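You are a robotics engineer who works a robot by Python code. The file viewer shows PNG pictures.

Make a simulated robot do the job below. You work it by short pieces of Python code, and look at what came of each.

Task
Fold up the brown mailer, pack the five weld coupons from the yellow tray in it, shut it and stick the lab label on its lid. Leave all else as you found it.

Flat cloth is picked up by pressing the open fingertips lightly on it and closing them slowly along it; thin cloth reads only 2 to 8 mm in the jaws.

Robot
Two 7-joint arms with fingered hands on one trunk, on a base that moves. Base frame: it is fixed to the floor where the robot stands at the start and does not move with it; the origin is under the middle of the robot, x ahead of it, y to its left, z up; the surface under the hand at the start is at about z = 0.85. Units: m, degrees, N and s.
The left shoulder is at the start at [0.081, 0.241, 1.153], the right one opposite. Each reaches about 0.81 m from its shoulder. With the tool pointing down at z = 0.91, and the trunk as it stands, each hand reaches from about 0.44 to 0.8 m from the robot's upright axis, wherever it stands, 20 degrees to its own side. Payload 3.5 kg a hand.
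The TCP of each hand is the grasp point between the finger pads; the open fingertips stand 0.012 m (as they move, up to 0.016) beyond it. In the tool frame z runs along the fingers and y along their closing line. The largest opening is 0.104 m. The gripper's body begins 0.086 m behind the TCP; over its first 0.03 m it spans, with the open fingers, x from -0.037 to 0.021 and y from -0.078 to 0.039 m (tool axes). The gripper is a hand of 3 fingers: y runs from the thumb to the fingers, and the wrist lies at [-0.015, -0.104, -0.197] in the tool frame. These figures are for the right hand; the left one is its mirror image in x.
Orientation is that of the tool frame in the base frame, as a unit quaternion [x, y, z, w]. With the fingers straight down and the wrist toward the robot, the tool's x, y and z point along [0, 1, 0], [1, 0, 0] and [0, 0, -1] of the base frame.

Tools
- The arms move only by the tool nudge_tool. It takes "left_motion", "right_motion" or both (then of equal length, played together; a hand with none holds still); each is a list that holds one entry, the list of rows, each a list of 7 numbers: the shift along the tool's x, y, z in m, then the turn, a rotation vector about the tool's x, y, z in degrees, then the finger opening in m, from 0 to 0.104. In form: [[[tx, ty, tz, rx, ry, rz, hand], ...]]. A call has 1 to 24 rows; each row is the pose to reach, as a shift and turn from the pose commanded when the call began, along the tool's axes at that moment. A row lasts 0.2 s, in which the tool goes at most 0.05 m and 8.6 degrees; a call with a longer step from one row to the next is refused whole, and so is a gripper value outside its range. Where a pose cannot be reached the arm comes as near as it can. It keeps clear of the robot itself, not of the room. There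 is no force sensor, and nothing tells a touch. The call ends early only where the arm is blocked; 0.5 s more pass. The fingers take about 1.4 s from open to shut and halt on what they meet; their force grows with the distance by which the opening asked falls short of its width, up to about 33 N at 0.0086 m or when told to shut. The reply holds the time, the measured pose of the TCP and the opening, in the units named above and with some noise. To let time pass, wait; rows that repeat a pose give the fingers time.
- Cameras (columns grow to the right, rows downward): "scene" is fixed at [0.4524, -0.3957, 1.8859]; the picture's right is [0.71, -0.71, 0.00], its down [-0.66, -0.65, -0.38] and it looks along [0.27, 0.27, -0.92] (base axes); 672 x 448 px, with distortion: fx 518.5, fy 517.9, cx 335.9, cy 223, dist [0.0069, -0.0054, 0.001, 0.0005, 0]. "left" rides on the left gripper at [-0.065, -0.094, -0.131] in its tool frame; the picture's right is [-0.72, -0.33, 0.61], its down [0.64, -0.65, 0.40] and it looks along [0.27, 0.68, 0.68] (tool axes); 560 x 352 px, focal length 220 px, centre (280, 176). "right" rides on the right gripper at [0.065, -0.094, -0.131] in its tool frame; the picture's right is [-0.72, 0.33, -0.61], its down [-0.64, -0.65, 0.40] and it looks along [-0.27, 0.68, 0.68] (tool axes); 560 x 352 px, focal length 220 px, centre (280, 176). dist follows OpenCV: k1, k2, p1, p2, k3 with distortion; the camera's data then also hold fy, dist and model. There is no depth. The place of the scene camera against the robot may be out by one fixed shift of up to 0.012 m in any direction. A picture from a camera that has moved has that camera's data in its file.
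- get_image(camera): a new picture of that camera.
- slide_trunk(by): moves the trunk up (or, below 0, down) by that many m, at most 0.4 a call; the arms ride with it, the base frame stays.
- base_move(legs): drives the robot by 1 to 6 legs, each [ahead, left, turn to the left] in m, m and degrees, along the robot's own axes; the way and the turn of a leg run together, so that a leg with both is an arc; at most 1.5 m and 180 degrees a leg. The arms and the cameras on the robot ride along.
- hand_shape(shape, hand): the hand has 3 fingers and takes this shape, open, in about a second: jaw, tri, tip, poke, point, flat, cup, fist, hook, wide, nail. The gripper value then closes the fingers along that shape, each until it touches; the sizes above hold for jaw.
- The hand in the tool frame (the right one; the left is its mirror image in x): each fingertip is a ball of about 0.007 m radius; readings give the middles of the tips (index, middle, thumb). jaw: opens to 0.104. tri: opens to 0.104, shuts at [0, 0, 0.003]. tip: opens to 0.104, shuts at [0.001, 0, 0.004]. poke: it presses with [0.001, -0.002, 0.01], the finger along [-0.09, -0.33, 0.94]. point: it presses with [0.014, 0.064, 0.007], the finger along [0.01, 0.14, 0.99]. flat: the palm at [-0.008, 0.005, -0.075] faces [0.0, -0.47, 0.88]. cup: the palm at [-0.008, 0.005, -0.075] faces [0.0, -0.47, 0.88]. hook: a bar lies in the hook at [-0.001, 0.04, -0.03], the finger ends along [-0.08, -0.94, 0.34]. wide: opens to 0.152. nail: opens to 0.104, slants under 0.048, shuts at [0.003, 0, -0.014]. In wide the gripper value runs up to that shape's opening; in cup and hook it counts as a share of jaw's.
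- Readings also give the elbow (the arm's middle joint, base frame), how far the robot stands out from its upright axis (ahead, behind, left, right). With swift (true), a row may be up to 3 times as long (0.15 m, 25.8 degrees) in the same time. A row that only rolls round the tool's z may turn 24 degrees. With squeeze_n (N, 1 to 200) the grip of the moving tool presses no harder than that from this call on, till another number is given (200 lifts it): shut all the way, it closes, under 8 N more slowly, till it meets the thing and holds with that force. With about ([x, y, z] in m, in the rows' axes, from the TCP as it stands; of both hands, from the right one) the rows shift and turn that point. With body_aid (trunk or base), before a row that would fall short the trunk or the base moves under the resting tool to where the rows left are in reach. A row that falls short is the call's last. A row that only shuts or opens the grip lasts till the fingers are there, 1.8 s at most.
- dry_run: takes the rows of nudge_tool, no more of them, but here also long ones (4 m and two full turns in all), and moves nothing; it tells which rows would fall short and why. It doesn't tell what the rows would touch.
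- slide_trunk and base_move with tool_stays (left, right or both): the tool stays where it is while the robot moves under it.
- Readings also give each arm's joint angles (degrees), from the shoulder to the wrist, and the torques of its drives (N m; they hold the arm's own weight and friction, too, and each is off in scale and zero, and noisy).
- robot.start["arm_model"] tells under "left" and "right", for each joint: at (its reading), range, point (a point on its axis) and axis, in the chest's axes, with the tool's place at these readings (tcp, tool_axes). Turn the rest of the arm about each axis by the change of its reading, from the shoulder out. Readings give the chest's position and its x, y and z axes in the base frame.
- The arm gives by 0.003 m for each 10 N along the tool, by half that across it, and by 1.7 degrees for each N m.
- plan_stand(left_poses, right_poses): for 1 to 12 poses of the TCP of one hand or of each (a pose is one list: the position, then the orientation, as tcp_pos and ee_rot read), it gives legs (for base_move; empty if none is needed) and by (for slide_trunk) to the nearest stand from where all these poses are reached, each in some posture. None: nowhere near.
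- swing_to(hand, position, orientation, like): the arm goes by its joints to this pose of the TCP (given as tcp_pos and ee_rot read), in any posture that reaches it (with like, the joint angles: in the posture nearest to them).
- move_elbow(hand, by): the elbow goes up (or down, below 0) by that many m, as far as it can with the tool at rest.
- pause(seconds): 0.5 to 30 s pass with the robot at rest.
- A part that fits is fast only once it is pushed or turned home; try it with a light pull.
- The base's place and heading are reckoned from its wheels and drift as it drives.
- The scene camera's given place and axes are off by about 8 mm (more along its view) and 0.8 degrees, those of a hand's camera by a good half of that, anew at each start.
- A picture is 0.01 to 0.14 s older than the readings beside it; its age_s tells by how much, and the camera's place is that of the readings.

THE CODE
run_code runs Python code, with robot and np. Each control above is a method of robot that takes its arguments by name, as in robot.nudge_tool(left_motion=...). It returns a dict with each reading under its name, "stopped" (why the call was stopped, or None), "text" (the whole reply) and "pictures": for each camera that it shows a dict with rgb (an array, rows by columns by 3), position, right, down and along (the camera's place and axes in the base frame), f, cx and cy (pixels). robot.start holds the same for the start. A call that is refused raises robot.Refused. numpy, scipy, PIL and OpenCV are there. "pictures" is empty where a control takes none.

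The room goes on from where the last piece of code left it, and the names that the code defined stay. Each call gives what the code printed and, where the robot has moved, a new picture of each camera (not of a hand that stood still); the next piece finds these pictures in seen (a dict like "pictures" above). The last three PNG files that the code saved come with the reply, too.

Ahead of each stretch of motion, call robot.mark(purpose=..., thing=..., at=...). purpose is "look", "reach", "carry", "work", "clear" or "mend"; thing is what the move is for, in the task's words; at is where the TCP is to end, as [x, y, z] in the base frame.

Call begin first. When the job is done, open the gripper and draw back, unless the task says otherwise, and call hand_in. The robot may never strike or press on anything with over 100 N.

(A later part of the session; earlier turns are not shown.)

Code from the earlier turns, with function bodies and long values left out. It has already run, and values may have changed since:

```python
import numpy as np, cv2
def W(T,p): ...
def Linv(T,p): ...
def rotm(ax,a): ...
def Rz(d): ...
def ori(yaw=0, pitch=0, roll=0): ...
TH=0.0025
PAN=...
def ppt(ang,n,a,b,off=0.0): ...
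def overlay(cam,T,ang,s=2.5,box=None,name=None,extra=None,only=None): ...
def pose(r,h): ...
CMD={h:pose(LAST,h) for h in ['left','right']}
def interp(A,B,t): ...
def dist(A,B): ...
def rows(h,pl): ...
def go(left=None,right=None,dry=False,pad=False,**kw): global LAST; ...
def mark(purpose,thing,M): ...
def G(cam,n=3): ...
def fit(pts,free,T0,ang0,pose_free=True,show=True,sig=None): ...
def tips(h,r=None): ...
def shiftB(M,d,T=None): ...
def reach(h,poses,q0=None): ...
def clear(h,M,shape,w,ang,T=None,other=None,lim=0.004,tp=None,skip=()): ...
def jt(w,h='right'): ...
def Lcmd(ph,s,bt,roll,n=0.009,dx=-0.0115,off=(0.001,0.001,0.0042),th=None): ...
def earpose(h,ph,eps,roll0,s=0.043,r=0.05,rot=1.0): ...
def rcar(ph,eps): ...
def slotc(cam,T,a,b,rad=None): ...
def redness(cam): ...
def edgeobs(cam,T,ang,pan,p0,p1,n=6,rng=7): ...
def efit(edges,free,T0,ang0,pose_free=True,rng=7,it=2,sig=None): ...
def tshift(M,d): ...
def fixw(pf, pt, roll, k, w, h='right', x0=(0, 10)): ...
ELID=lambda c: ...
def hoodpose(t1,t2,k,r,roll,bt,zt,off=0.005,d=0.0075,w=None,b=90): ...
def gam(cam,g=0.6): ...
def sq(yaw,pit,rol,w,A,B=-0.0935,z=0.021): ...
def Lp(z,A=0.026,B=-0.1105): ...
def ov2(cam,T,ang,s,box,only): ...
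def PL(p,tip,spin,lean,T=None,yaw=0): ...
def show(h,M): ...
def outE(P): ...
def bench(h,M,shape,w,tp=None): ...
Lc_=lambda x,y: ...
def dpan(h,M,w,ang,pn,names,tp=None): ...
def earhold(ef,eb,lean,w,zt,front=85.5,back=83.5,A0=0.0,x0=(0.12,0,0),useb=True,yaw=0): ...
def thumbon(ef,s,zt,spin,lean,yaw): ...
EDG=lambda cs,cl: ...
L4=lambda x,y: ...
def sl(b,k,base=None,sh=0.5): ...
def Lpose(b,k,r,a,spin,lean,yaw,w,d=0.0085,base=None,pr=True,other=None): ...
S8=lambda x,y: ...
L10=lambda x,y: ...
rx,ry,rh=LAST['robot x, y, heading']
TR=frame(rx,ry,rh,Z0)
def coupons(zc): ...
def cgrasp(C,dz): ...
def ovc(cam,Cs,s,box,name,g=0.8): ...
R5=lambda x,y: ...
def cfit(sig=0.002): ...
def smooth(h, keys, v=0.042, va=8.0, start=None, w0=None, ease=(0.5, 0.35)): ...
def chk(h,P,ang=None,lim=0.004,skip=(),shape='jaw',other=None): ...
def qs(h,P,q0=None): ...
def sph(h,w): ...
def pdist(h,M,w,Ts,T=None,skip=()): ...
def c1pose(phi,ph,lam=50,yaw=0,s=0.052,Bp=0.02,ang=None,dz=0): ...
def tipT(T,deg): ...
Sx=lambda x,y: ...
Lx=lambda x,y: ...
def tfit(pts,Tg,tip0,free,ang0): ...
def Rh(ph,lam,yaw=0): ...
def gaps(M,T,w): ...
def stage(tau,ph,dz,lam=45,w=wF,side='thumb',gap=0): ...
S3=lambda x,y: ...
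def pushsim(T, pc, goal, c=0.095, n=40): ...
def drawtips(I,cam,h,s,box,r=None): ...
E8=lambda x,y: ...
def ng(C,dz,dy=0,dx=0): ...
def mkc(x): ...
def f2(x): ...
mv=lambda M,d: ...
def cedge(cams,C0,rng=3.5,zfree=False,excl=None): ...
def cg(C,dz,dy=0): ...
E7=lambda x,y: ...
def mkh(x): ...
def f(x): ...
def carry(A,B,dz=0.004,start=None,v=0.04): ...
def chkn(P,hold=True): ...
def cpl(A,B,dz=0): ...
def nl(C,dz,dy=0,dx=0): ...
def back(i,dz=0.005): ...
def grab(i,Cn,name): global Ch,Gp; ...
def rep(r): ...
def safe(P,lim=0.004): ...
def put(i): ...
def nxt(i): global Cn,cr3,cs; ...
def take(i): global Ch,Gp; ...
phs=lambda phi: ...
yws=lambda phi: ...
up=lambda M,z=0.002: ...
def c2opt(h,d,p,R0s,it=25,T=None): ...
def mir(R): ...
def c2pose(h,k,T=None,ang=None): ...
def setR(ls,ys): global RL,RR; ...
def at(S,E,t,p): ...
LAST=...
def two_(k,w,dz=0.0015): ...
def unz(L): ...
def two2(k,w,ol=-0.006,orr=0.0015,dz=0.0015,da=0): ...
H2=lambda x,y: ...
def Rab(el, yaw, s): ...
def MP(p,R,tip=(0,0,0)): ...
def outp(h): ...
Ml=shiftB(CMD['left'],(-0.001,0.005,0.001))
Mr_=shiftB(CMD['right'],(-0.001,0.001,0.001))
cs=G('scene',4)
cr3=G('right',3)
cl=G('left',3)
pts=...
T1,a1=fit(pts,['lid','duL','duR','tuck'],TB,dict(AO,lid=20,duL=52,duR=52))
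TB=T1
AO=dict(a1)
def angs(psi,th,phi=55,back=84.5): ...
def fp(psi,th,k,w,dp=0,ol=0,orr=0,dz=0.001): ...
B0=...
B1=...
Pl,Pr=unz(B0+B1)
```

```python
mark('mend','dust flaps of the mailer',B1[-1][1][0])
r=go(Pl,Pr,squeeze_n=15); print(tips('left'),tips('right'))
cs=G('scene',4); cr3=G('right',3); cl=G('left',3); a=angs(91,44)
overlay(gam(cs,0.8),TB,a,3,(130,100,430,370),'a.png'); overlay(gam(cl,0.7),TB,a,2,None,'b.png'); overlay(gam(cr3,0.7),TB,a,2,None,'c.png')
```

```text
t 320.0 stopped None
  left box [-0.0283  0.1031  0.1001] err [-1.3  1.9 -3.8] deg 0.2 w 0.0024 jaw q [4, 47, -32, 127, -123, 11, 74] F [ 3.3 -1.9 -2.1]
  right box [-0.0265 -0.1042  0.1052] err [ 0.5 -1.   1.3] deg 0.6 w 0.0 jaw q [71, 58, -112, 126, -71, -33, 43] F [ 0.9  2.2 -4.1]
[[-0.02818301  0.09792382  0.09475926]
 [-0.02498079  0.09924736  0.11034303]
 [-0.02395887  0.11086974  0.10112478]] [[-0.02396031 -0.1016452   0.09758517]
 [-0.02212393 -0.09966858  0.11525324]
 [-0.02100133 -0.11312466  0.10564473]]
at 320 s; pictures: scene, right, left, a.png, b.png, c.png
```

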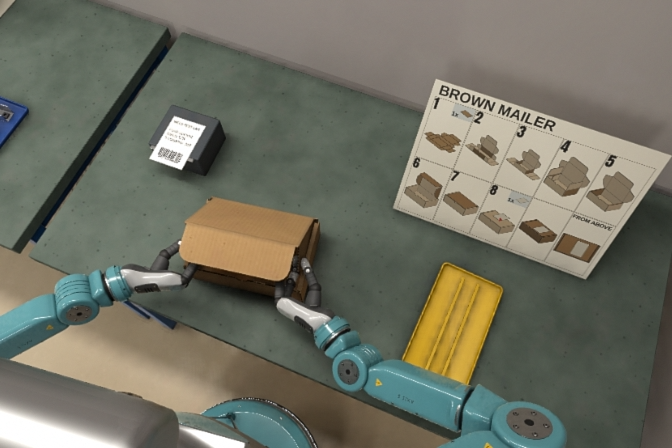

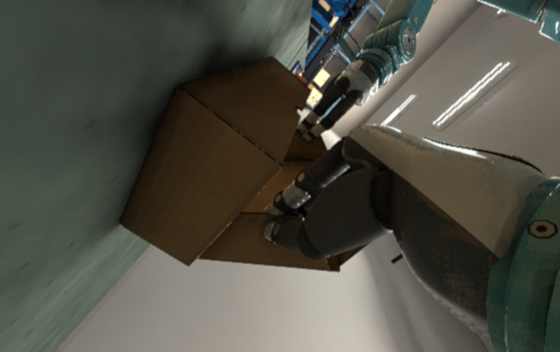

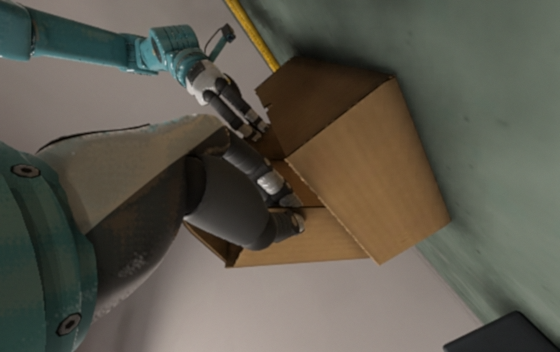

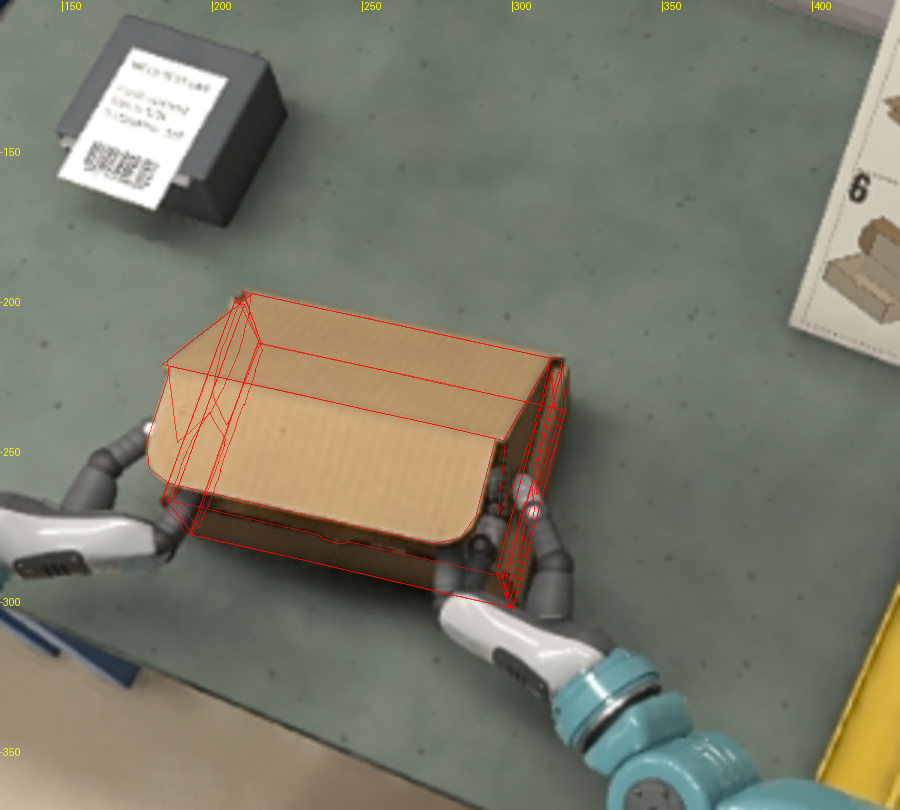

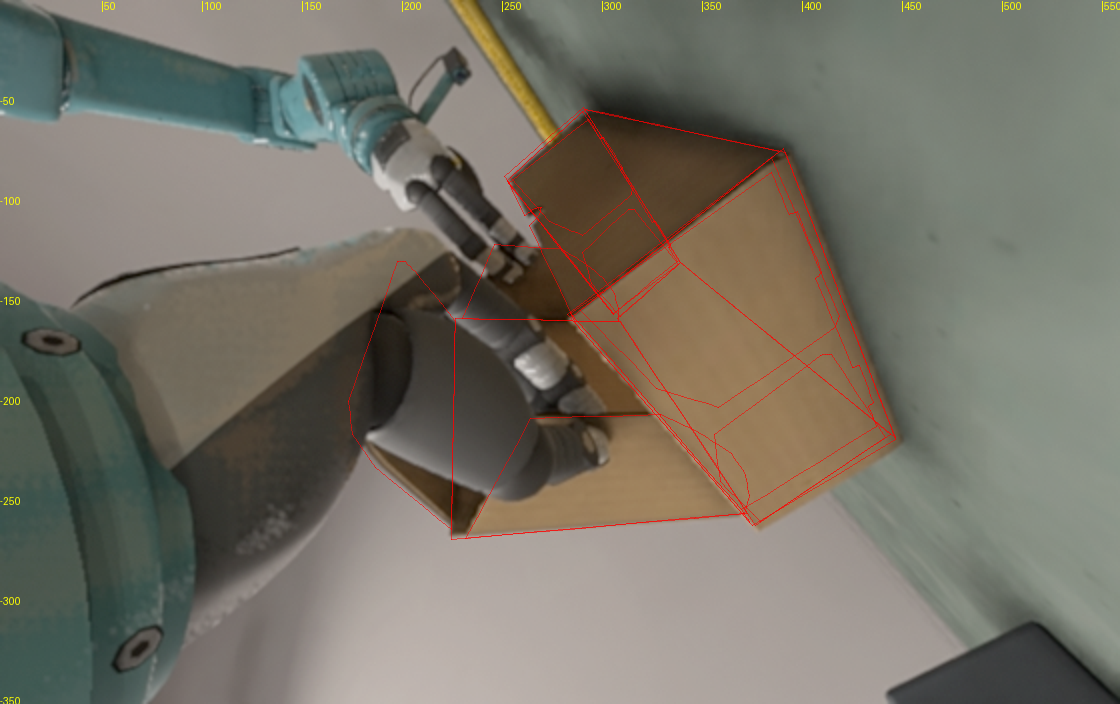

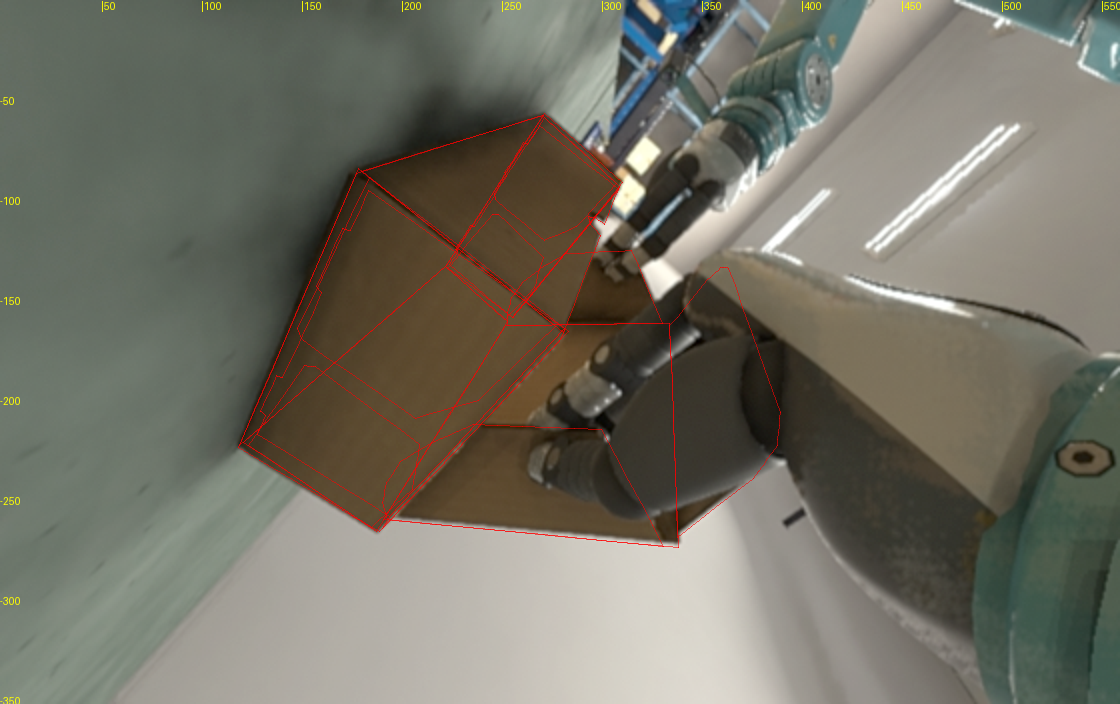

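```python
AO=angs(91,44)
wT=0.028; TH_=jt(wT)[2]
def Rt(el,k=25): return rotm([0,1,0],np.radians(el-90))@ori(90,k)
def tk(th,phi,el,s=0.045,gap=0.0,Bp=0.0,k=25):
    a=angs(91,th,phi); p=ppt(a,'tuck',0.291+s,Bp,-(TH/2+0.0063+gap)); return MP(p,Rt(el,k),TH_),a
TK=[(44,55,52),(44,64,50),(45,74,46),(47,85,42),(49,95,37),(52,104,32),(55,110,28),(59,112,25),(63,112,22),(66,110,20),(69,106,20)]
for th,phi,el in TK:
    M,a=tk(th,phi,el); tip=ppt(a,'tuck',0.359,0); wr=np.linalg.norm(Linv(TR,W(M,[-0.015,-0.104,-0.197]))-[0.081,-0.241,0.302])
    print(th,phi,'tip',np.round(tip[[0,2]],4),'thumb',np.round(Linv(TB,W(M,TH_))[[0,2]],4),'wr',round(wr,3),clear('right',M,'jaw',wT,a,lim=0.008),'|',clear('right',M,'jaw',wT,a,lim=0.02,skip=list(PAN),other=('left',CMD['left'],'jaw',0.003)) if phi<70 else '')
print('L vs tuck at 66',clear('left',pose(LAST,'left'),'jaw',0.003,angs(91,44,66),lim=0.03,skip=[n for n in PAN if n!='tuck']))
Mh=tk(44,55,52,gap=0.012)[0]
S=shiftB(CMD['right'],(0,-0.001,0.001))
PR3=smooth('right',[(MP((-0.066,-0.112,0.110),Rab(10,26,-1)),wT),(MP((-0.078,-0.145,0.122),Rab(16,28,-1)),wT),(interp(MP((-0.085,-0.145,0.20),Rab(30,25,-1)),MP((-0.085,-0.145,0.20),Rt(40)),0.5),wT),(shiftB(Mh,(-0.008,-0.03,0.018)),wT),(Mh,wT)],start=S,w0=wT,v=0.035,ease=(0.35,0.35))
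chk('right',PR3,lim=0.012,other=('left',CMD['left'],'jaw',0.003))
seq=PR3+[(tk(*t)[0],wT) for t in TK[1::2]]
print(len(seq),robot.dry_run(right_motion=rows('right',seq[-24:]))['text'])
```

```text
44 55 tip [-0.0862  0.1669] thumb [-0.0647  0.1779] wr 0.264 thumb1|tuck:-2 | 
44 64 tip [-0.0837  0.1565] thumb [-0.0642  0.1708] wr 0.261 thumb1|tuck:-2 | 
45 74 tip [-0.0803  0.1428] thumb [-0.0638  0.1605] wr 0.254 thumb1|tuck:-2 | 
47 85 tip [-0.0749  0.1266] thumb [-0.0628  0.1476] wr 0.251 thumb1|tuck:-2 | 
49 95 tip [-0.0677  0.1134] thumb [-0.0602  0.1364] wr 0.249 thumb1|tuck:-2 | 
52 104 tip [-0.0601  0.1004] thumb [-0.0577  0.1245] wr 0.251 thumb1|tuck:-2 | 
55 110 tip [-0.0546  0.0908] thumb [-0.0559  0.115 ] wr 0.254 thumb1|tuck:-2 | 
59 112 tip [-0.0531  0.0809] thumb [-0.0569  0.1048] wr 0.257 thumb1|tuck:-2 | 
63 112 tip [-0.0532  0.0715] thumb [-0.0588  0.0951] wr 0.261 thumb1|tuck:-2 | 
66 110 tip [-0.0553  0.0646] thumb [-0.0612  0.0881] wr 0.264 thumb1|tuck:-2 index1|front:7 thumb2|front:8 | 
69 106 tip [-0.0594  0.0578] thumb [-0.0649  0.0813] wr 0.265 thumb1|tuck:-2 thumb1|front:1 thumb2|front:3 index1|front:4 | 
L vs tuck at 66 middle3|tuck:25 camera|table:28 palm|tuck:30
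0 [-0.038 -0.107  0.106] 0.028 17 middle1|duR:11 index1|duR:11
1 [-0.056 -0.113  0.11 ] 0.028 15 middle1|duR:12
2 [-0.074 -0.135  0.12 ] 0.028 13 
3 [-0.08  -0.144  0.148] 0.028 8 
4 [-0.083 -0.141  0.178] 0.028 0 
5 [-0.084 -0.118  0.198] 0.028 3 
6 [-0.083 -0.086  0.207] 0.028 3 
7 [-0.082 -0.052  0.211] 0.028 5 
8 [-0.08  -0.019  0.21 ] 0.028 7 
9 [-0.076  0.005  0.205] 0.028 10 
10 [-0.074  0.018  0.199] 0.028 12 thumb1|tuck:10
16 every row is in reach
right fingertips at the last pose, as now bent (base frame): [[0.514, -0.043, 0.935], [0.518, -0.04, 0.952], [0.525, -0.049, 0.941]]
at 320 s; pictures: scene
```

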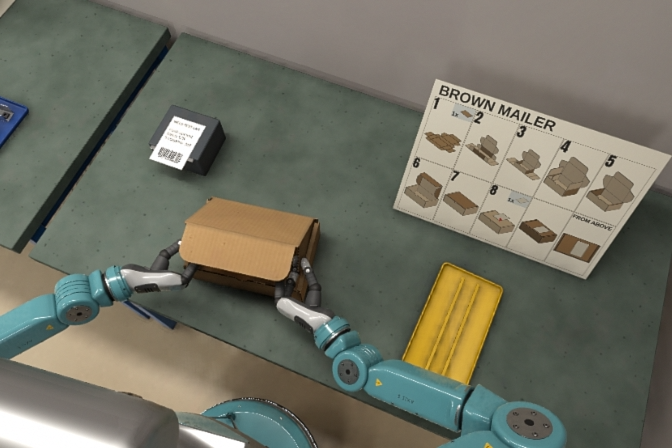

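```python
kT=27
def tk(th,phi,el,s=0.045,gap=0.0,Bp=0.0):
    a=angs(91,th,phi); p=ppt(a,'tuck',0.291+s,Bp,-(TH/2+0.0063+gap)); return MP(p,Rt(el,kT),TH_),a
Mh=tk(44,55,52,gap=0.012)[0]
PR3=smooth('right',[(MP((-0.066,-0.112,0.110),Rab(10,28,-1)),wT),(MP((-0.076,-0.147,0.122),Rab(16,38,-1)),wT),(MP((-0.080,-0.150,0.20),Rt(36,40)),wT),(shiftB(interp(Mh,MP(Linv(TB,Mh[:3,3]),Rt(45,38)),0.7),(-0.006,-0.03,0.018)),wT),(Mh,wT)],start=S,w0=wT,v=0.035,ease=(0.35,0.35))
bad=[clear('right',M,'jaw',w,AO,lim=0.006) for M,w in PR3]; print(bad,reach('right',[p[0] for p in PR3]))
P=[(S,0.0),(S,wT)]+PR3
rd=go(right=P+[(tk(44,66,50)[0],wT)],dry=True)
if not any(bad) and 'every row is in reach' in rd['text']:
    mark('reach','tuck flap of the mailer',Mh)
    r=go(right=P)
    cs=G('scene',4); cr3=G('right',3); cl=G('left',3); print(tips('left'),tips('right'))
    overlay(gam(cs,0.8),TB,AO,3,(130,100,430,370),'a.png'); overlay(gam(cl,0.7),TB,AO,2,None,'b.png'); overlay(gam(cr3,0.7),TB,AO,2,None,'c.png')
```

```text
['', '', '', '', '', '', '', '', '', '', '', ''] [17, 17, 17, 10, 2, 0, 0, 2, 11, 11, 11, 12]
15 rows; every row is in reach
right fingertips at the last pose, as now bent (base frame): [[0.511, -0.045, 1.022], [0.522, -0.037, 1.034], [0.525, -0.05, 1.024]]
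t 324.2 stopped None
  left box [-0.0284  0.1033  0.1002] err [-1.4  2.1 -3.7] deg 0.3 w 0.0012 jaw q [4, 46, -31, 127, -123, 11, 74] F [ 4.4 -2.9 -3.9]
  right box [-0.0732  0.0176  0.1962] err [ 0.7 -0.4 -3. ] deg 0.5 w 0.0259 jaw q [77, 45, -80, 132, -125, 28, 162] F [-0.4 -0.2  1. ]
[[-0.02693937  0.09829367  0.09550127]
 [-0.02382282  0.09847611  0.11085783]
 [-0.02405885  0.11105273  0.1012353 ]] [[-0.08199513  0.03898172  0.19762088]
 [-0.06798759  0.03797774  0.20860362]
 [-0.06510287 -0.00078798  0.18623876]]
at 324 s; pictures: scene, right, a.png, b.png, c.png
```

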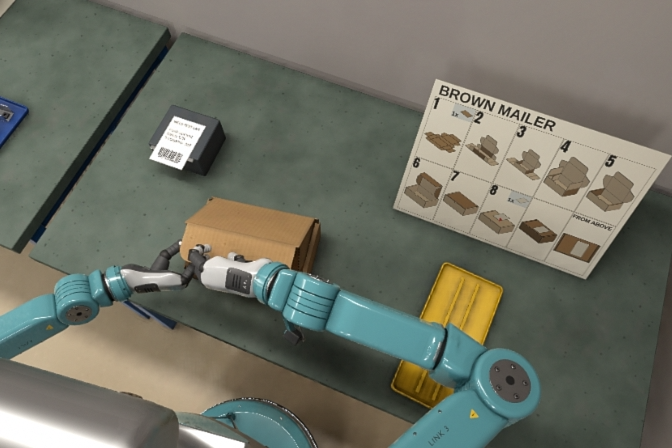

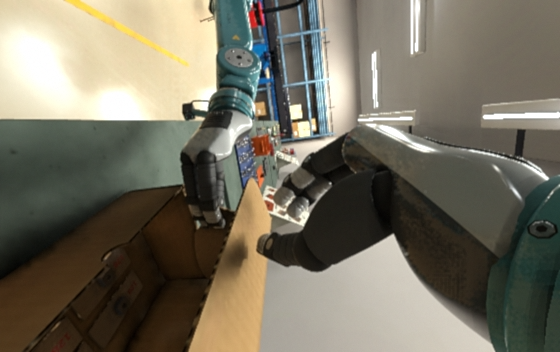

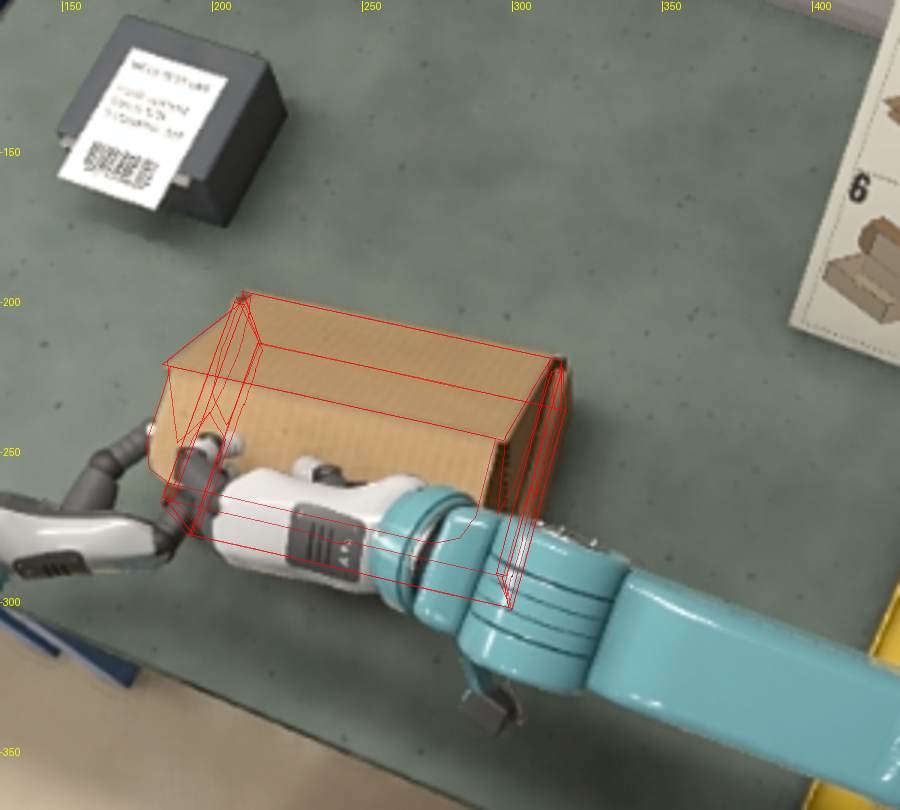

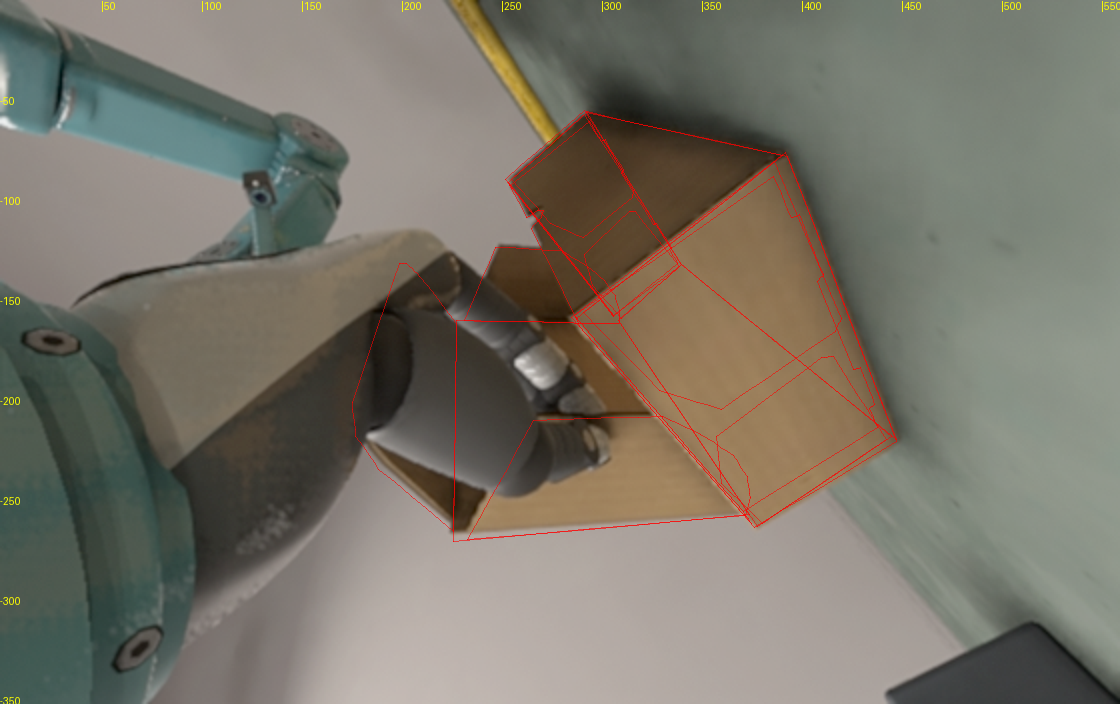

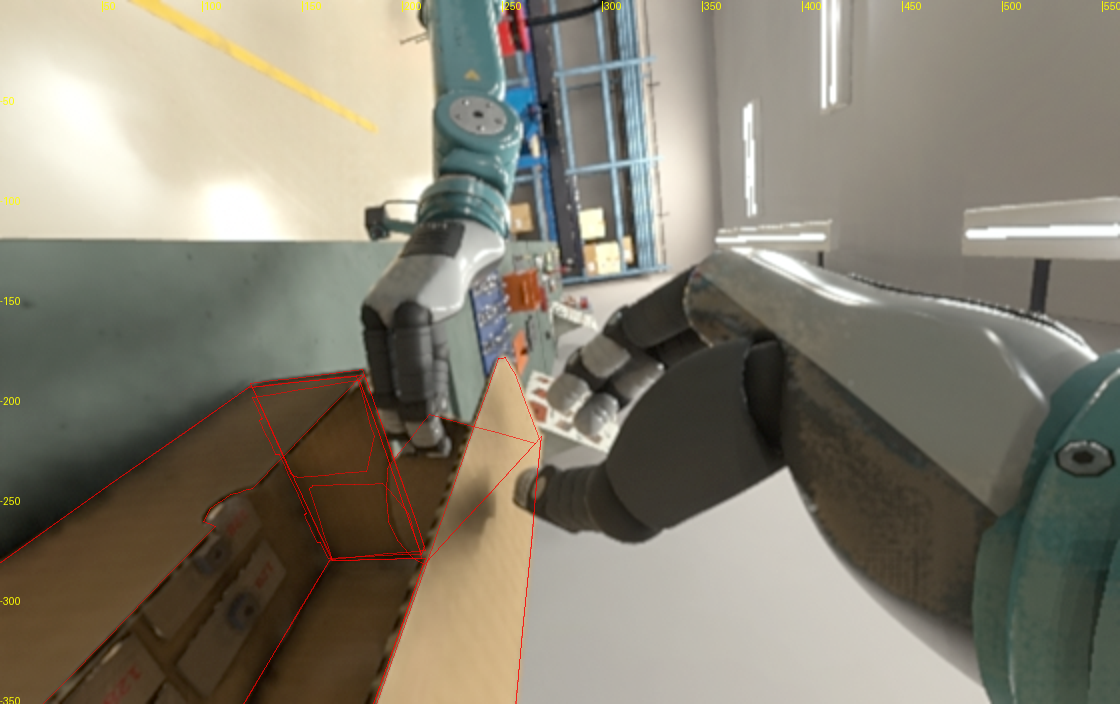

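```python
wB=0.07
Rb=Rz(4)@ori(-90,0)
MB=MP((0.0895,0.0575,0.062),Rb,jt(wB,'left')[2])
a=angs(91,44,67); Rq=up(tk(44,67,50)[0],0.0025)
print(np.round(Linv(TB,W(MB,jt(wB,'left'))),4),clear('left',MB,'jaw',wB,a,lim=0.02,other=('right',Rq,'jaw',wT)),show('left',MB))
SL=shiftB(CMD['left'],(0,0.002,0.003))
PL3=smooth('left',[(MP((-0.066,0.114,0.108),Rab(10,28,1)),wT),(MP((-0.072,0.16,0.118),Rab(16,32,1)),wT),(MP((0.0,0.175,0.135),Rab(45,18,1)),0.04),(MP((0.095,0.14,0.125),Rab(80,3,1)),0.06),(shiftB(MB,(0.014,0.0,0.045)),wB),(MB,wB)],start=SL,w0=wT,v=0.04,ease=(0.35,0.25))
chk('left',PL3,a,lim=0.012,other=('right',Rq,'jaw',wT))
print(robot.dry_run(left_motion=rows('left',PL3))['text'])
print(robot.dry_run(right_motion=rows('right',[(tk(*t)[0],wT) for t in TK[1:]]))['text'])
```

```text
[[ 0.0894 -0.0277  0.0605]
 [ 0.1064 -0.0265  0.0605]
 [ 0.0895  0.0575  0.062 ]] thumb1|back:-1 thumb1|lid:-1 index2|back:-1 index2|lid:-1 index1|back:0 index1|lid:0 thumb2|lid:0 thumb2|back:0 index3|lid:14 middle2|back:17 middle2|lid:17 index3|back:17 middle1|back:18 middle1|lid:18 ([71, 13, -59, 60, -97, 72, 130], 'err', 0, 0, 'mg', 36, 'wrist', [0.1, 0.12, 0.261], 'elb', [-0.131, 0.277, 0.243])
0 [-0.037  0.106  0.107] 0.028 16 index1|duL:11 middle1|duL:11
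1 [-0.052  0.113  0.108] 0.028 15 middle1|duL:9 index1|duL:11
2 [-0.069  0.135  0.113] 0.028 16 
3 [-0.06   0.158  0.12 ] 0.03 16 
4 [-0.044  0.166  0.125] 0.033 16 
5 [-0.026  0.169  0.129] 0.036 18 
6 [-0.008  0.17   0.131] 0.039 21 
7 [0.011 0.168 0.132] 0.043 26 
8 [0.03  0.163 0.131] 0.046 33 index3|duL:10 index3|lid:10 index2|duL:11 index2|lid:12
9 [0.05  0.157 0.13 ] 0.05 41 index3|duL:8 index3|lid:8 index2|duL:9 index2|lid:9 index1|duL:11 index1|lid:11
10 [0.069 0.146 0.127] 0.055 50 index1|lid:11 index1|duL:11
11 [0.086 0.126 0.124] 0.059 47 
12 [0.099 0.091 0.119] 0.064 47 
13 [0.102 0.053 0.112] 0.067 44 
14 [0.1   0.025 0.094] 0.069 41 
15 [0.096 0.016 0.077] 0.07 39 thumb1|back:3 thumb1|lid:3 index1|back:4 index1|lid:4 index2|lid:8 index2|back:8 thumb2|lid:11
16 [0.092 0.015 0.064] 0.07 40 thumb1|back:-1 thumb1|lid:-1 index2|back:-1 index2|lid:-1 index1|back:0 index1|lid:0 thumb2|lid:0 thumb2|back:0
left hand would fall short: row 7, 8, 9, 10, 11, 12, 13, 14, 15, 16, 17 (row 7: joint 3, 7 at its end (1 is at the shoulder); short by 0.014 m and 6.0 degrees; another posture of the arm reaches the last pose; with body_aid the robot looks for a place from which the rows are in reach)
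left fingertips at the last pose, as now bent (base frame): [[0.654, 0.033, 0.911], [0.667, 0.043, 0.91], [0.651, 0.047, 0.912]]
every row is in reach
right fingertips at the last pose, as now bent (base frame): [[0.495, -0.036, 0.932], [0.5, -0.033, 0.948], [0.532, -0.058, 0.932]]
at 324 s; pictures: scene
```

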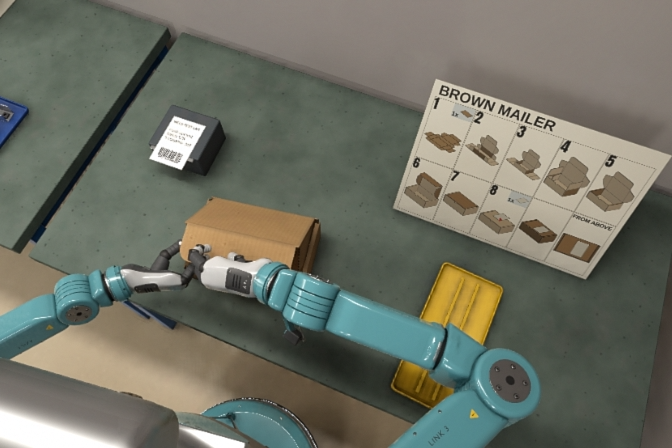

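```python
MB=shiftB(MB,(0.001,0,0))
def lroute(y1,y2,y3,e1,e2,e3):
    return smooth('left',[(MP((-0.064,0.112,0.108),Rab(e1,y1,1)),wT),(MP((-0.068,0.165,0.118),Rab(e2,y2,1)),wT),(MP((0.0,0.185,0.135),Rab(e3,y3,1)),0.04),(MP((0.10,0.155,0.125),Rab(85,0,1)),0.06),(shiftB(MB,(0.016,0.0,0.045)),wB),(MB,wB)],start=SL,w0=wT,v=0.04,ease=(0.35,0.25))
for prm in [(20,18,5,8,12,45),(18,12,0,8,14,45),(22,20,0,6,8,40),(16,10,-5,6,10,40),(24,24,5,14,30,60)]:
    P=lroute(*prm); t=robot.dry_run(left_motion=rows('left',P[:24]))['text'].split('\n')[0]
    wr=min(np.linalg.norm(Linv(TR,W(M,[0.015,-0.104,-0.197]))-[0.081,0.241,0.302]) for M,w in P)
    print(prm,len(P),round(wr,3),t,[c for c in [clear('left',M,'jaw',w,a,lim=0.007,other=('right',Rq,'jaw',wT)) for M,w in P[:-2]] if c])
```

```text
(20, 18, 5, 8, 12, 45) 17 0.228 every row is in reach []
(18, 12, 0, 8, 14, 45) 17 0.212 every row is in reach []
(22, 20, 0, 6, 8, 40) 18 0.229 every row is in reach []
(16, 10, -5, 6, 10, 40) 17 0.205 every row is in reach []
(24, 24, 5, 14, 30, 60) 17 0.235 every row is in reach []
at 324 s; pictures: scene
```

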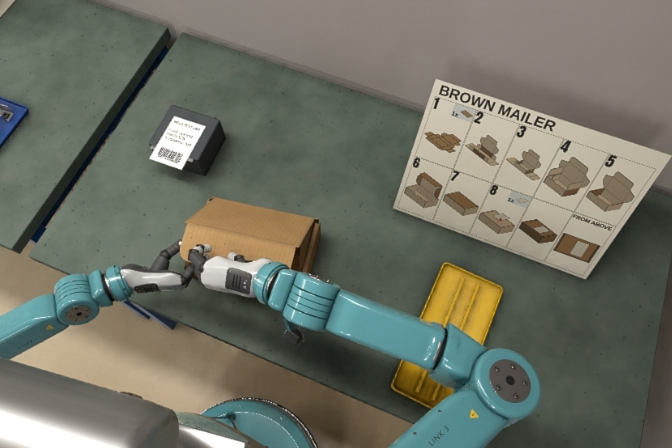

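```python
PL3=lroute(20,18,5,8,12,45)
mark('work','tuck flap of the mailer',Rq)
r=go(right=[(up(tk(44.5,57,52)[0],0.0025),wT),(up(tk(44.5,63,51)[0],0.0025),wT),(up(tk(45,68,50)[0],0.0025),wT)])
mark('clear','dust flaps of the mailer',SL)
r=go(left=[(SL,0.0),(SL,wT)])
a=angs(91,45,68); cs=G('scene',4); cr3=G('right',3); cl=G('left',3); print(tips('left'),tips('right'))
overlay(gam(cs,0.8),TB,a,3,(130,100,430,370),'a.png'); overlay(gam(cl,0.7),TB,a,2,None,'b.png'); overlay(gam(cr3,0.7),TB,a,2,None,'c.png')
```

```text
t 325.3 stopped None
  left box [-0.0285  0.1031  0.0997] err [-1.5  1.9 -4.2] deg 0.4 w 0.0012 jaw q [4, 47, -32, 127, -123, 10, 73] F [ 6.3 -4.1 -2.4]
  right box [-0.0727  0.0164  0.1767] err [ 0.2 -1.6 -0.1] deg 0.3 w 0.0259 jaw q [69, 44, -77, 131, -128, 28, 157] F [-0.4  0.3 -1.1]
t 326.9 stopped None
  left box [-0.0281  0.1027  0.104 ] err [-1.1 -0.5 -2.9] deg 0.4 w 0.0261 jaw q [4, 47, -31, 127, -123, 11, 74] F [ 5.2 -2.8 -1.4]
  right box [-0.0725  0.0164  0.1766] err [ 0.5 -1.6 -0.2] deg 0.3 w 0.0267 jaw q [69, 44, -77, 131, -128, 29, 157] F [ 0.7  1.6 -2.3]
[[-0.03062163  0.08284782  0.09834364]
 [-0.02791492  0.08022687  0.11485801]
 [-0.01944838  0.1236275   0.10397622]] [[-0.08130771  0.03775986  0.17769352]
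 [-0.06772685  0.03677233  0.18920112]
 [-0.06380633 -0.00207234  0.16757681]]
at 327 s; pictures: scene, right, left, a.png, b.png, c.png
```

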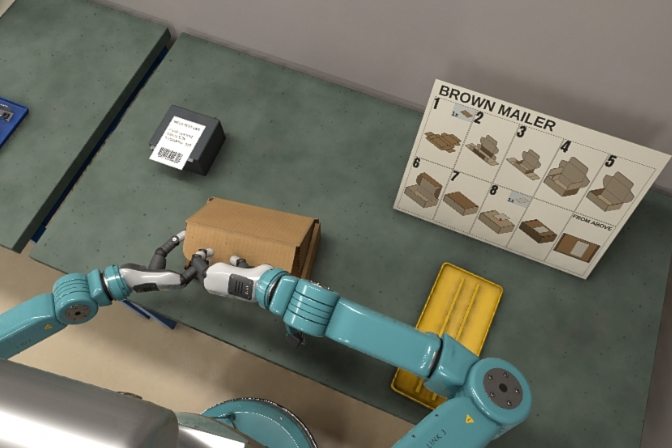

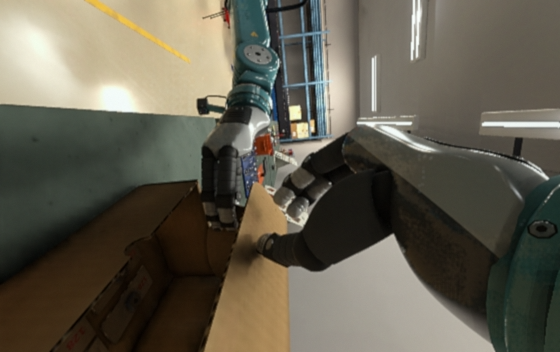

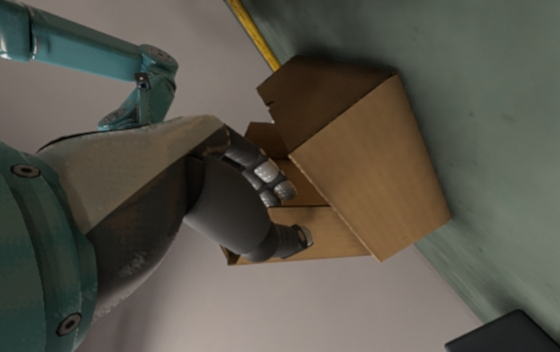

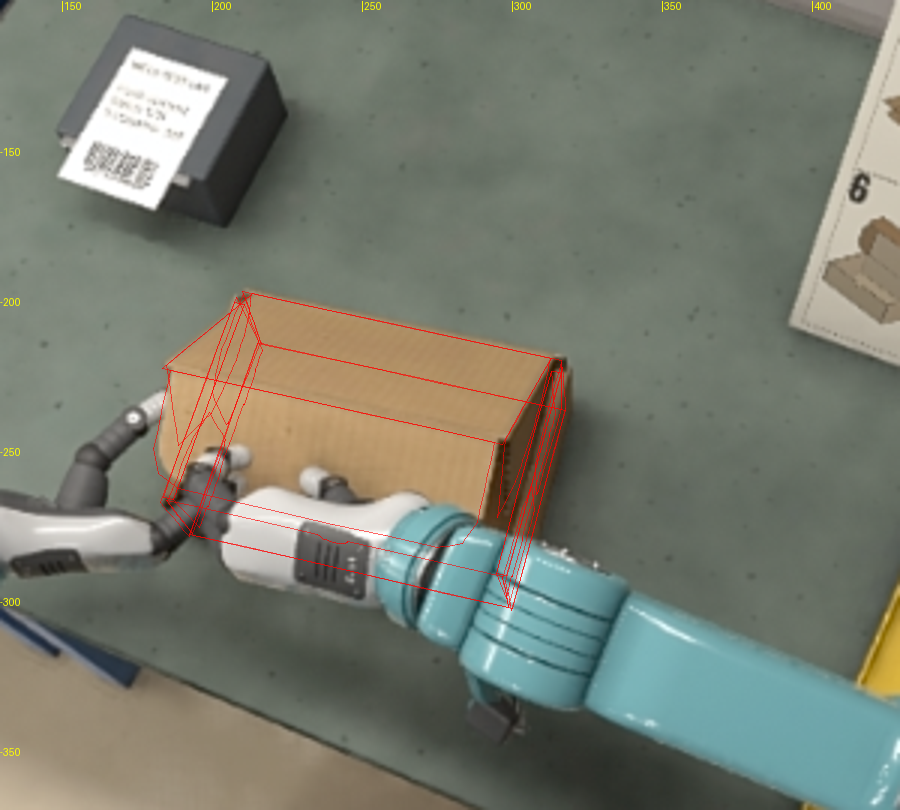

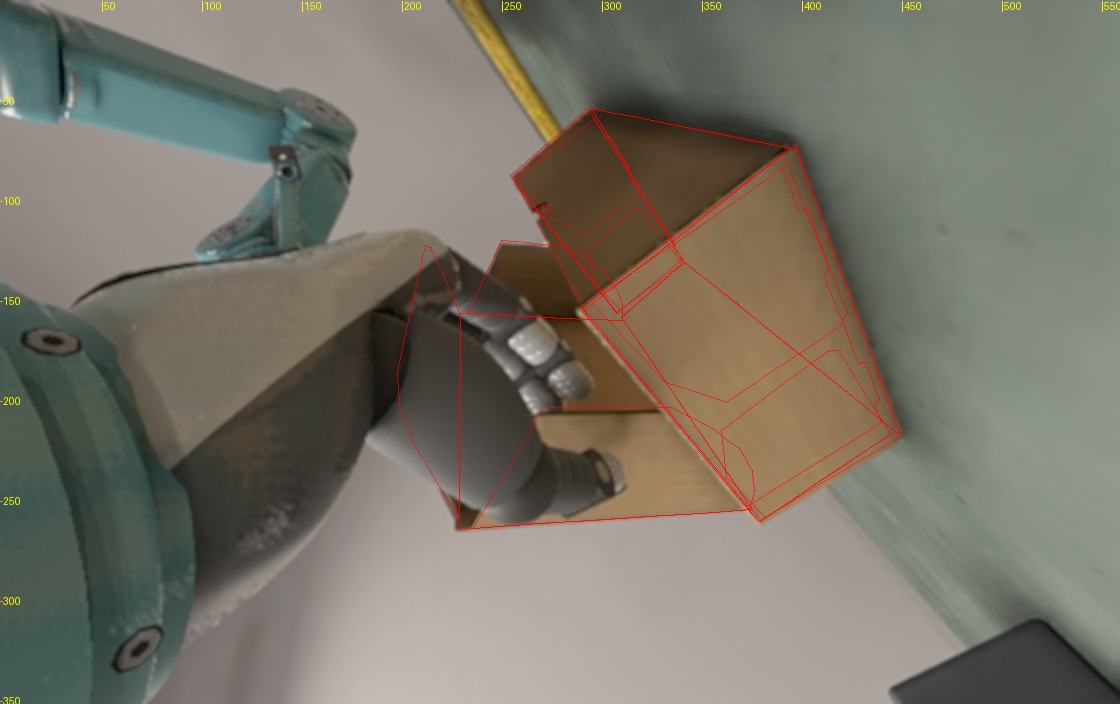

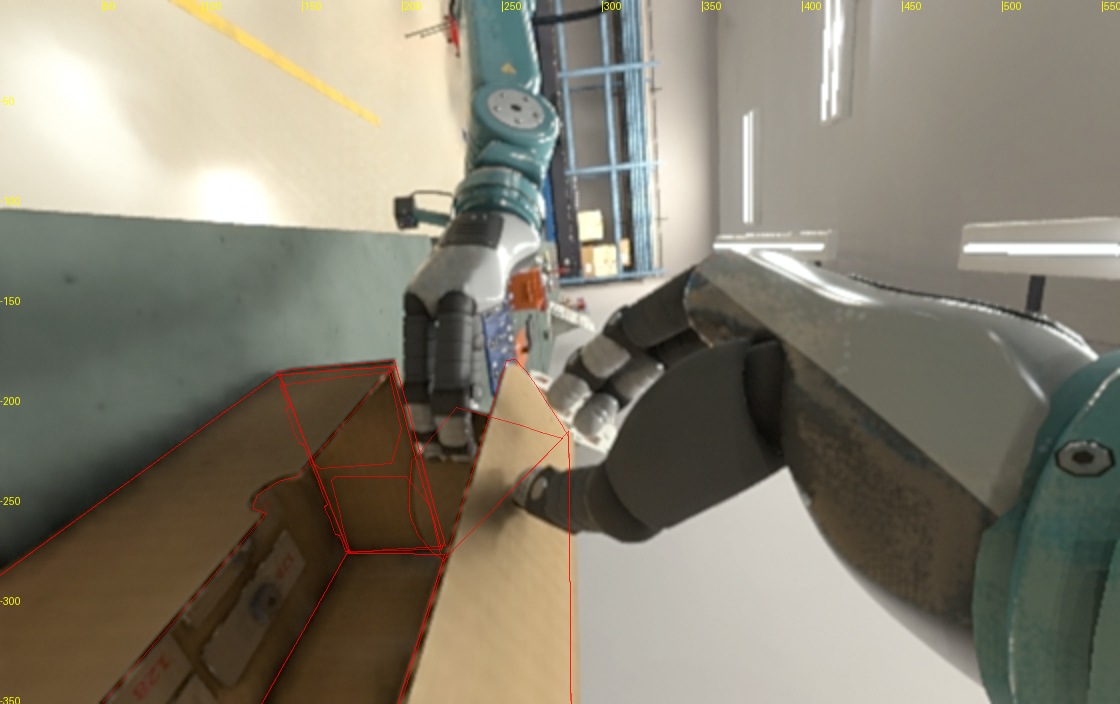

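```python
AO=a
bad=[c for c in [clear('left',M,'jaw',w,AO,lim=0.005,other=('right',CMD['right'],'jaw',wT)) for M,w in PL3[:-2]] if c]; print(bad)
rd=go(left=PL3,dry=True)
if not bad and 'every row is in reach' in rd['text']:
    mark('reach','back wall of the mailer',MB)
    r=go(left=PL3)
    cs=G('scene',4); cr3=G('right',3); cl=G('left',3); print(tips('left'),tips('right'))
    overlay(gam(cs,0.8),TB,a,3,(130,100,430,370),'a.png'); overlay(gam(cl,0.7),TB,a,2,None,'b.png'); overlay(gam(cr3,0.7),TB,a,2,None,'c.png')
```

```text
[]
17 rows; every row is in reach
left fingertips at the last pose, as now bent (base frame): [[0.665, 0.021, 0.91], [0.678, 0.029, 0.91], [0.643, 0.057, 0.911]]
t 330.7 stopped None
  left box [0.0948 0.017  0.0629] err [ 1.3  1.9 -1.6] deg 0.2 w 0.0695 jaw q [66, 9, -48, 59, -106, 78, 128] F [-0.8  0.1 -1.1]
  right box [-0.0723  0.0161  0.1766] err [ 0.7 -1.9 -0.2] deg 0.3 w 0.0268 jaw q [69, 44, -77, 131, -128, 29, 157] F [ 1.4  3.4 -2. ]
[[ 0.09193021 -0.02538917  0.05830733]
 [ 0.10867051 -0.02396123  0.05895018]
 [ 0.09165833  0.06038439  0.06013003]] [[-0.08110955  0.03751342  0.17769352]
 [-0.06752868  0.0365259   0.18920112]
 [-0.06360817 -0.00231878  0.16757681]]
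at 331 s; pictures: scene, left, a.png, b.png, c.png
```

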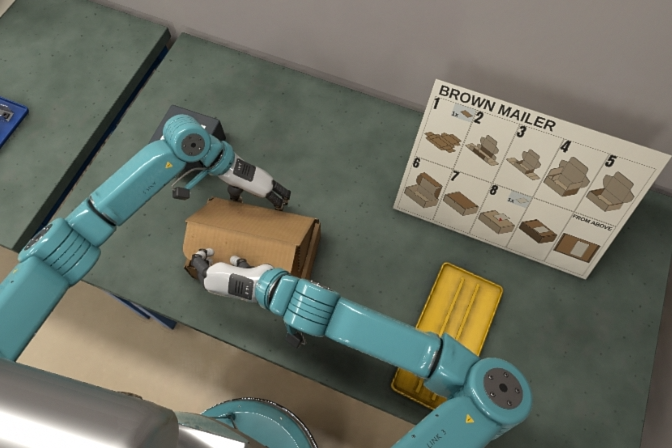

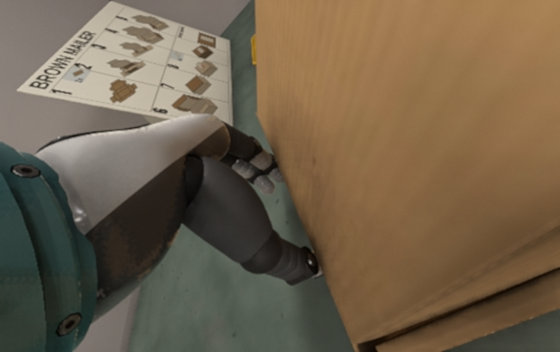

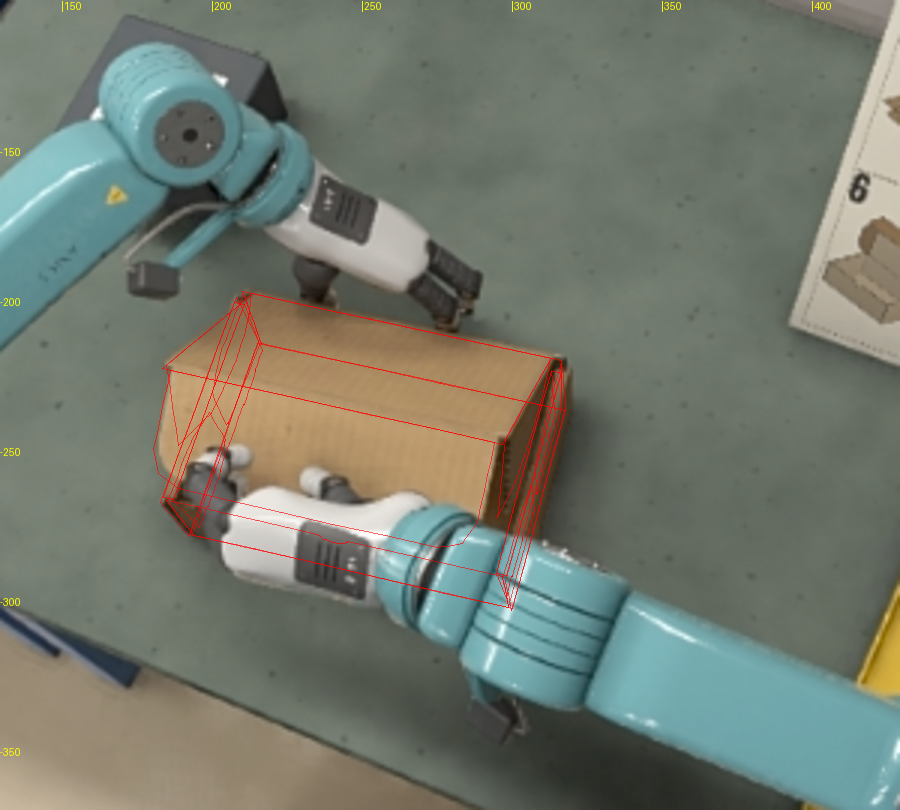

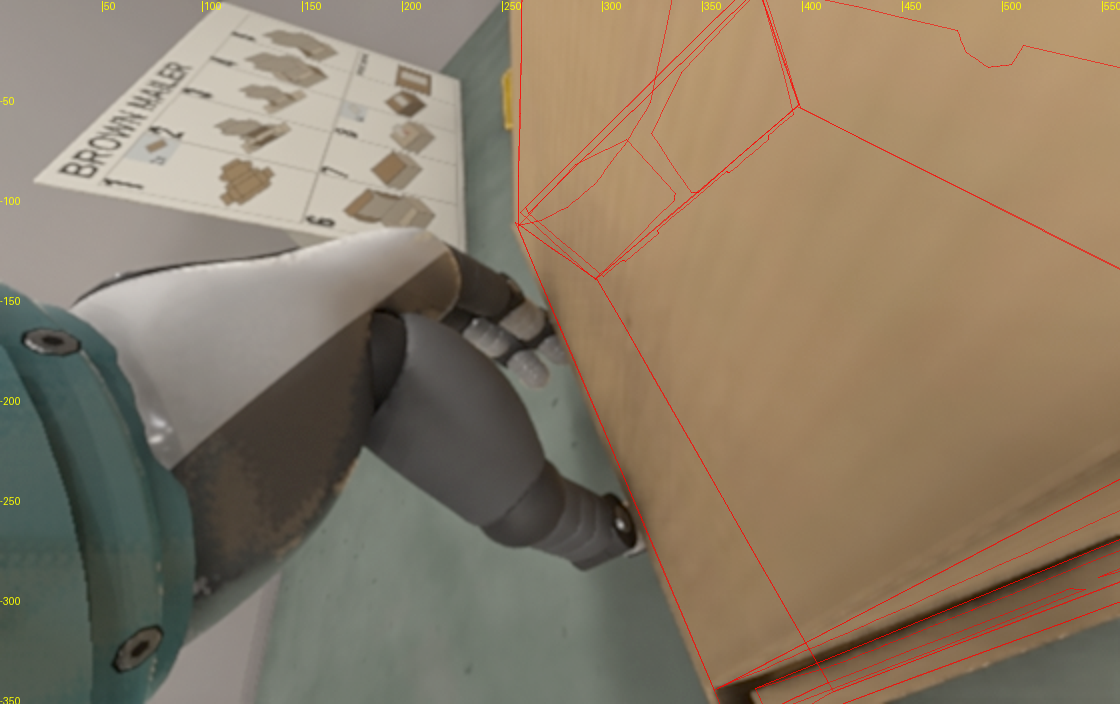

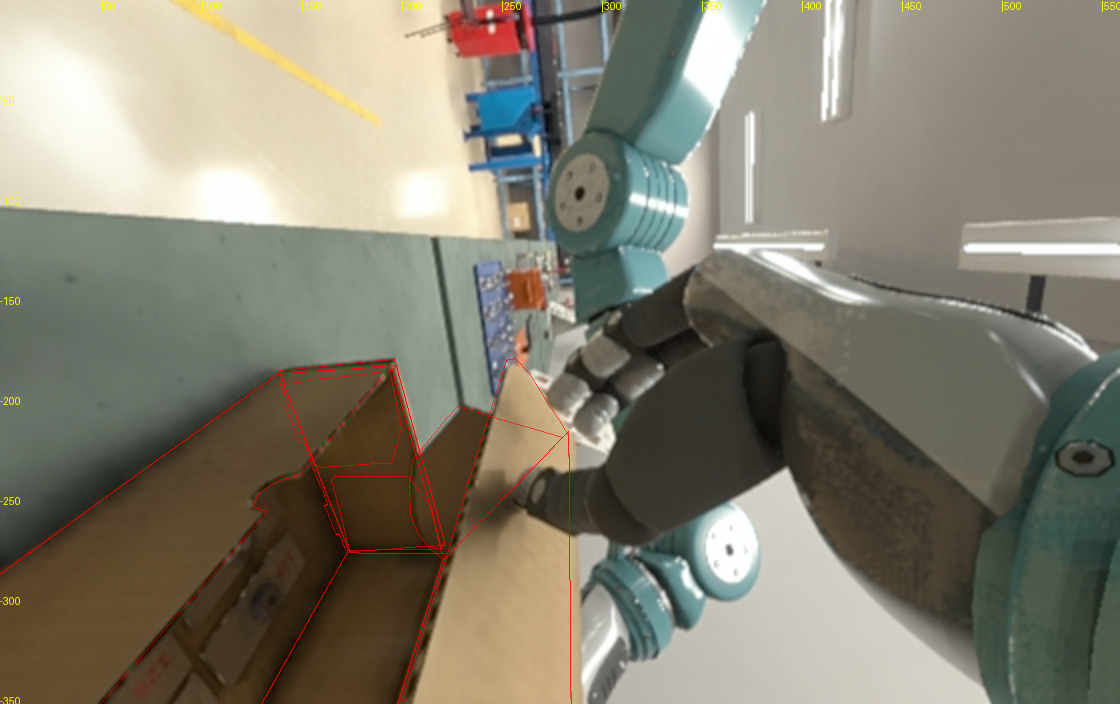

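```python
TK1=[(45.5,75,47),(46.5,82,44),(47.5,89,41),(49,95,38),(50.5,100,35),(52,104,32),(54,108,29)]
PR4=[(shiftB(tk(th,ph,el,s=0.045-0.003*(i+1)/7)[0],(0.003*(i+1)/7,0.0,0.002)),wT) for i,(th,ph,el) in enumerate(TK1)]
PL4=[(shiftB(MB,(-0.003*min(1,(i+1)/5),0,0)),wB) for i in range(7)]
mark('work','tuck flap of the mailer',PR4[-1][0])
r=go(left=PL4,right=PR4)
a=angs(91,54,108); cs=G('scene',4); cr3=G('right',3); cl=G('left',3); print(tips('left'),tips('right'))
overlay(gam(cs,0.8),TB,a,3,(130,100,430,370),'a.png'); overlay(gam(cl,0.7),TB,a,2,None,'b.png'); overlay(gam(cr3,0.6),TB,a,4,(100,100,360,352),'c.png')
```

```text
t 332.7 stopped None
  left box [0.0915 0.0156 0.0622] err [ 1.1  0.5 -2.3] deg 0.1 w 0.0697 jaw q [66, 10, -48, 61, -107, 78, 129] F [-3.2 -0.  -1.1]
  right box [-0.0635  0.0177  0.1281] err [-0.4 -0.4 -0.7] deg 0.2 w 0.0261 jaw q [45, 42, -68, 129, -148, 23, 136] F [ 4.   3.3 -3.2]
[[ 0.08868038 -0.02737749  0.05789102]
 [ 0.10557273 -0.0252722   0.05832271]
 [ 0.08977939  0.05851859  0.05965061]] [[-0.07223083  0.0390269   0.12588663]
 [-0.06372101  0.03807462  0.14152365]
 [-0.05220478 -0.00078378  0.12283432]]
at 333 s; pictures: scene, right, left, a.png, b.png, c.png
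```

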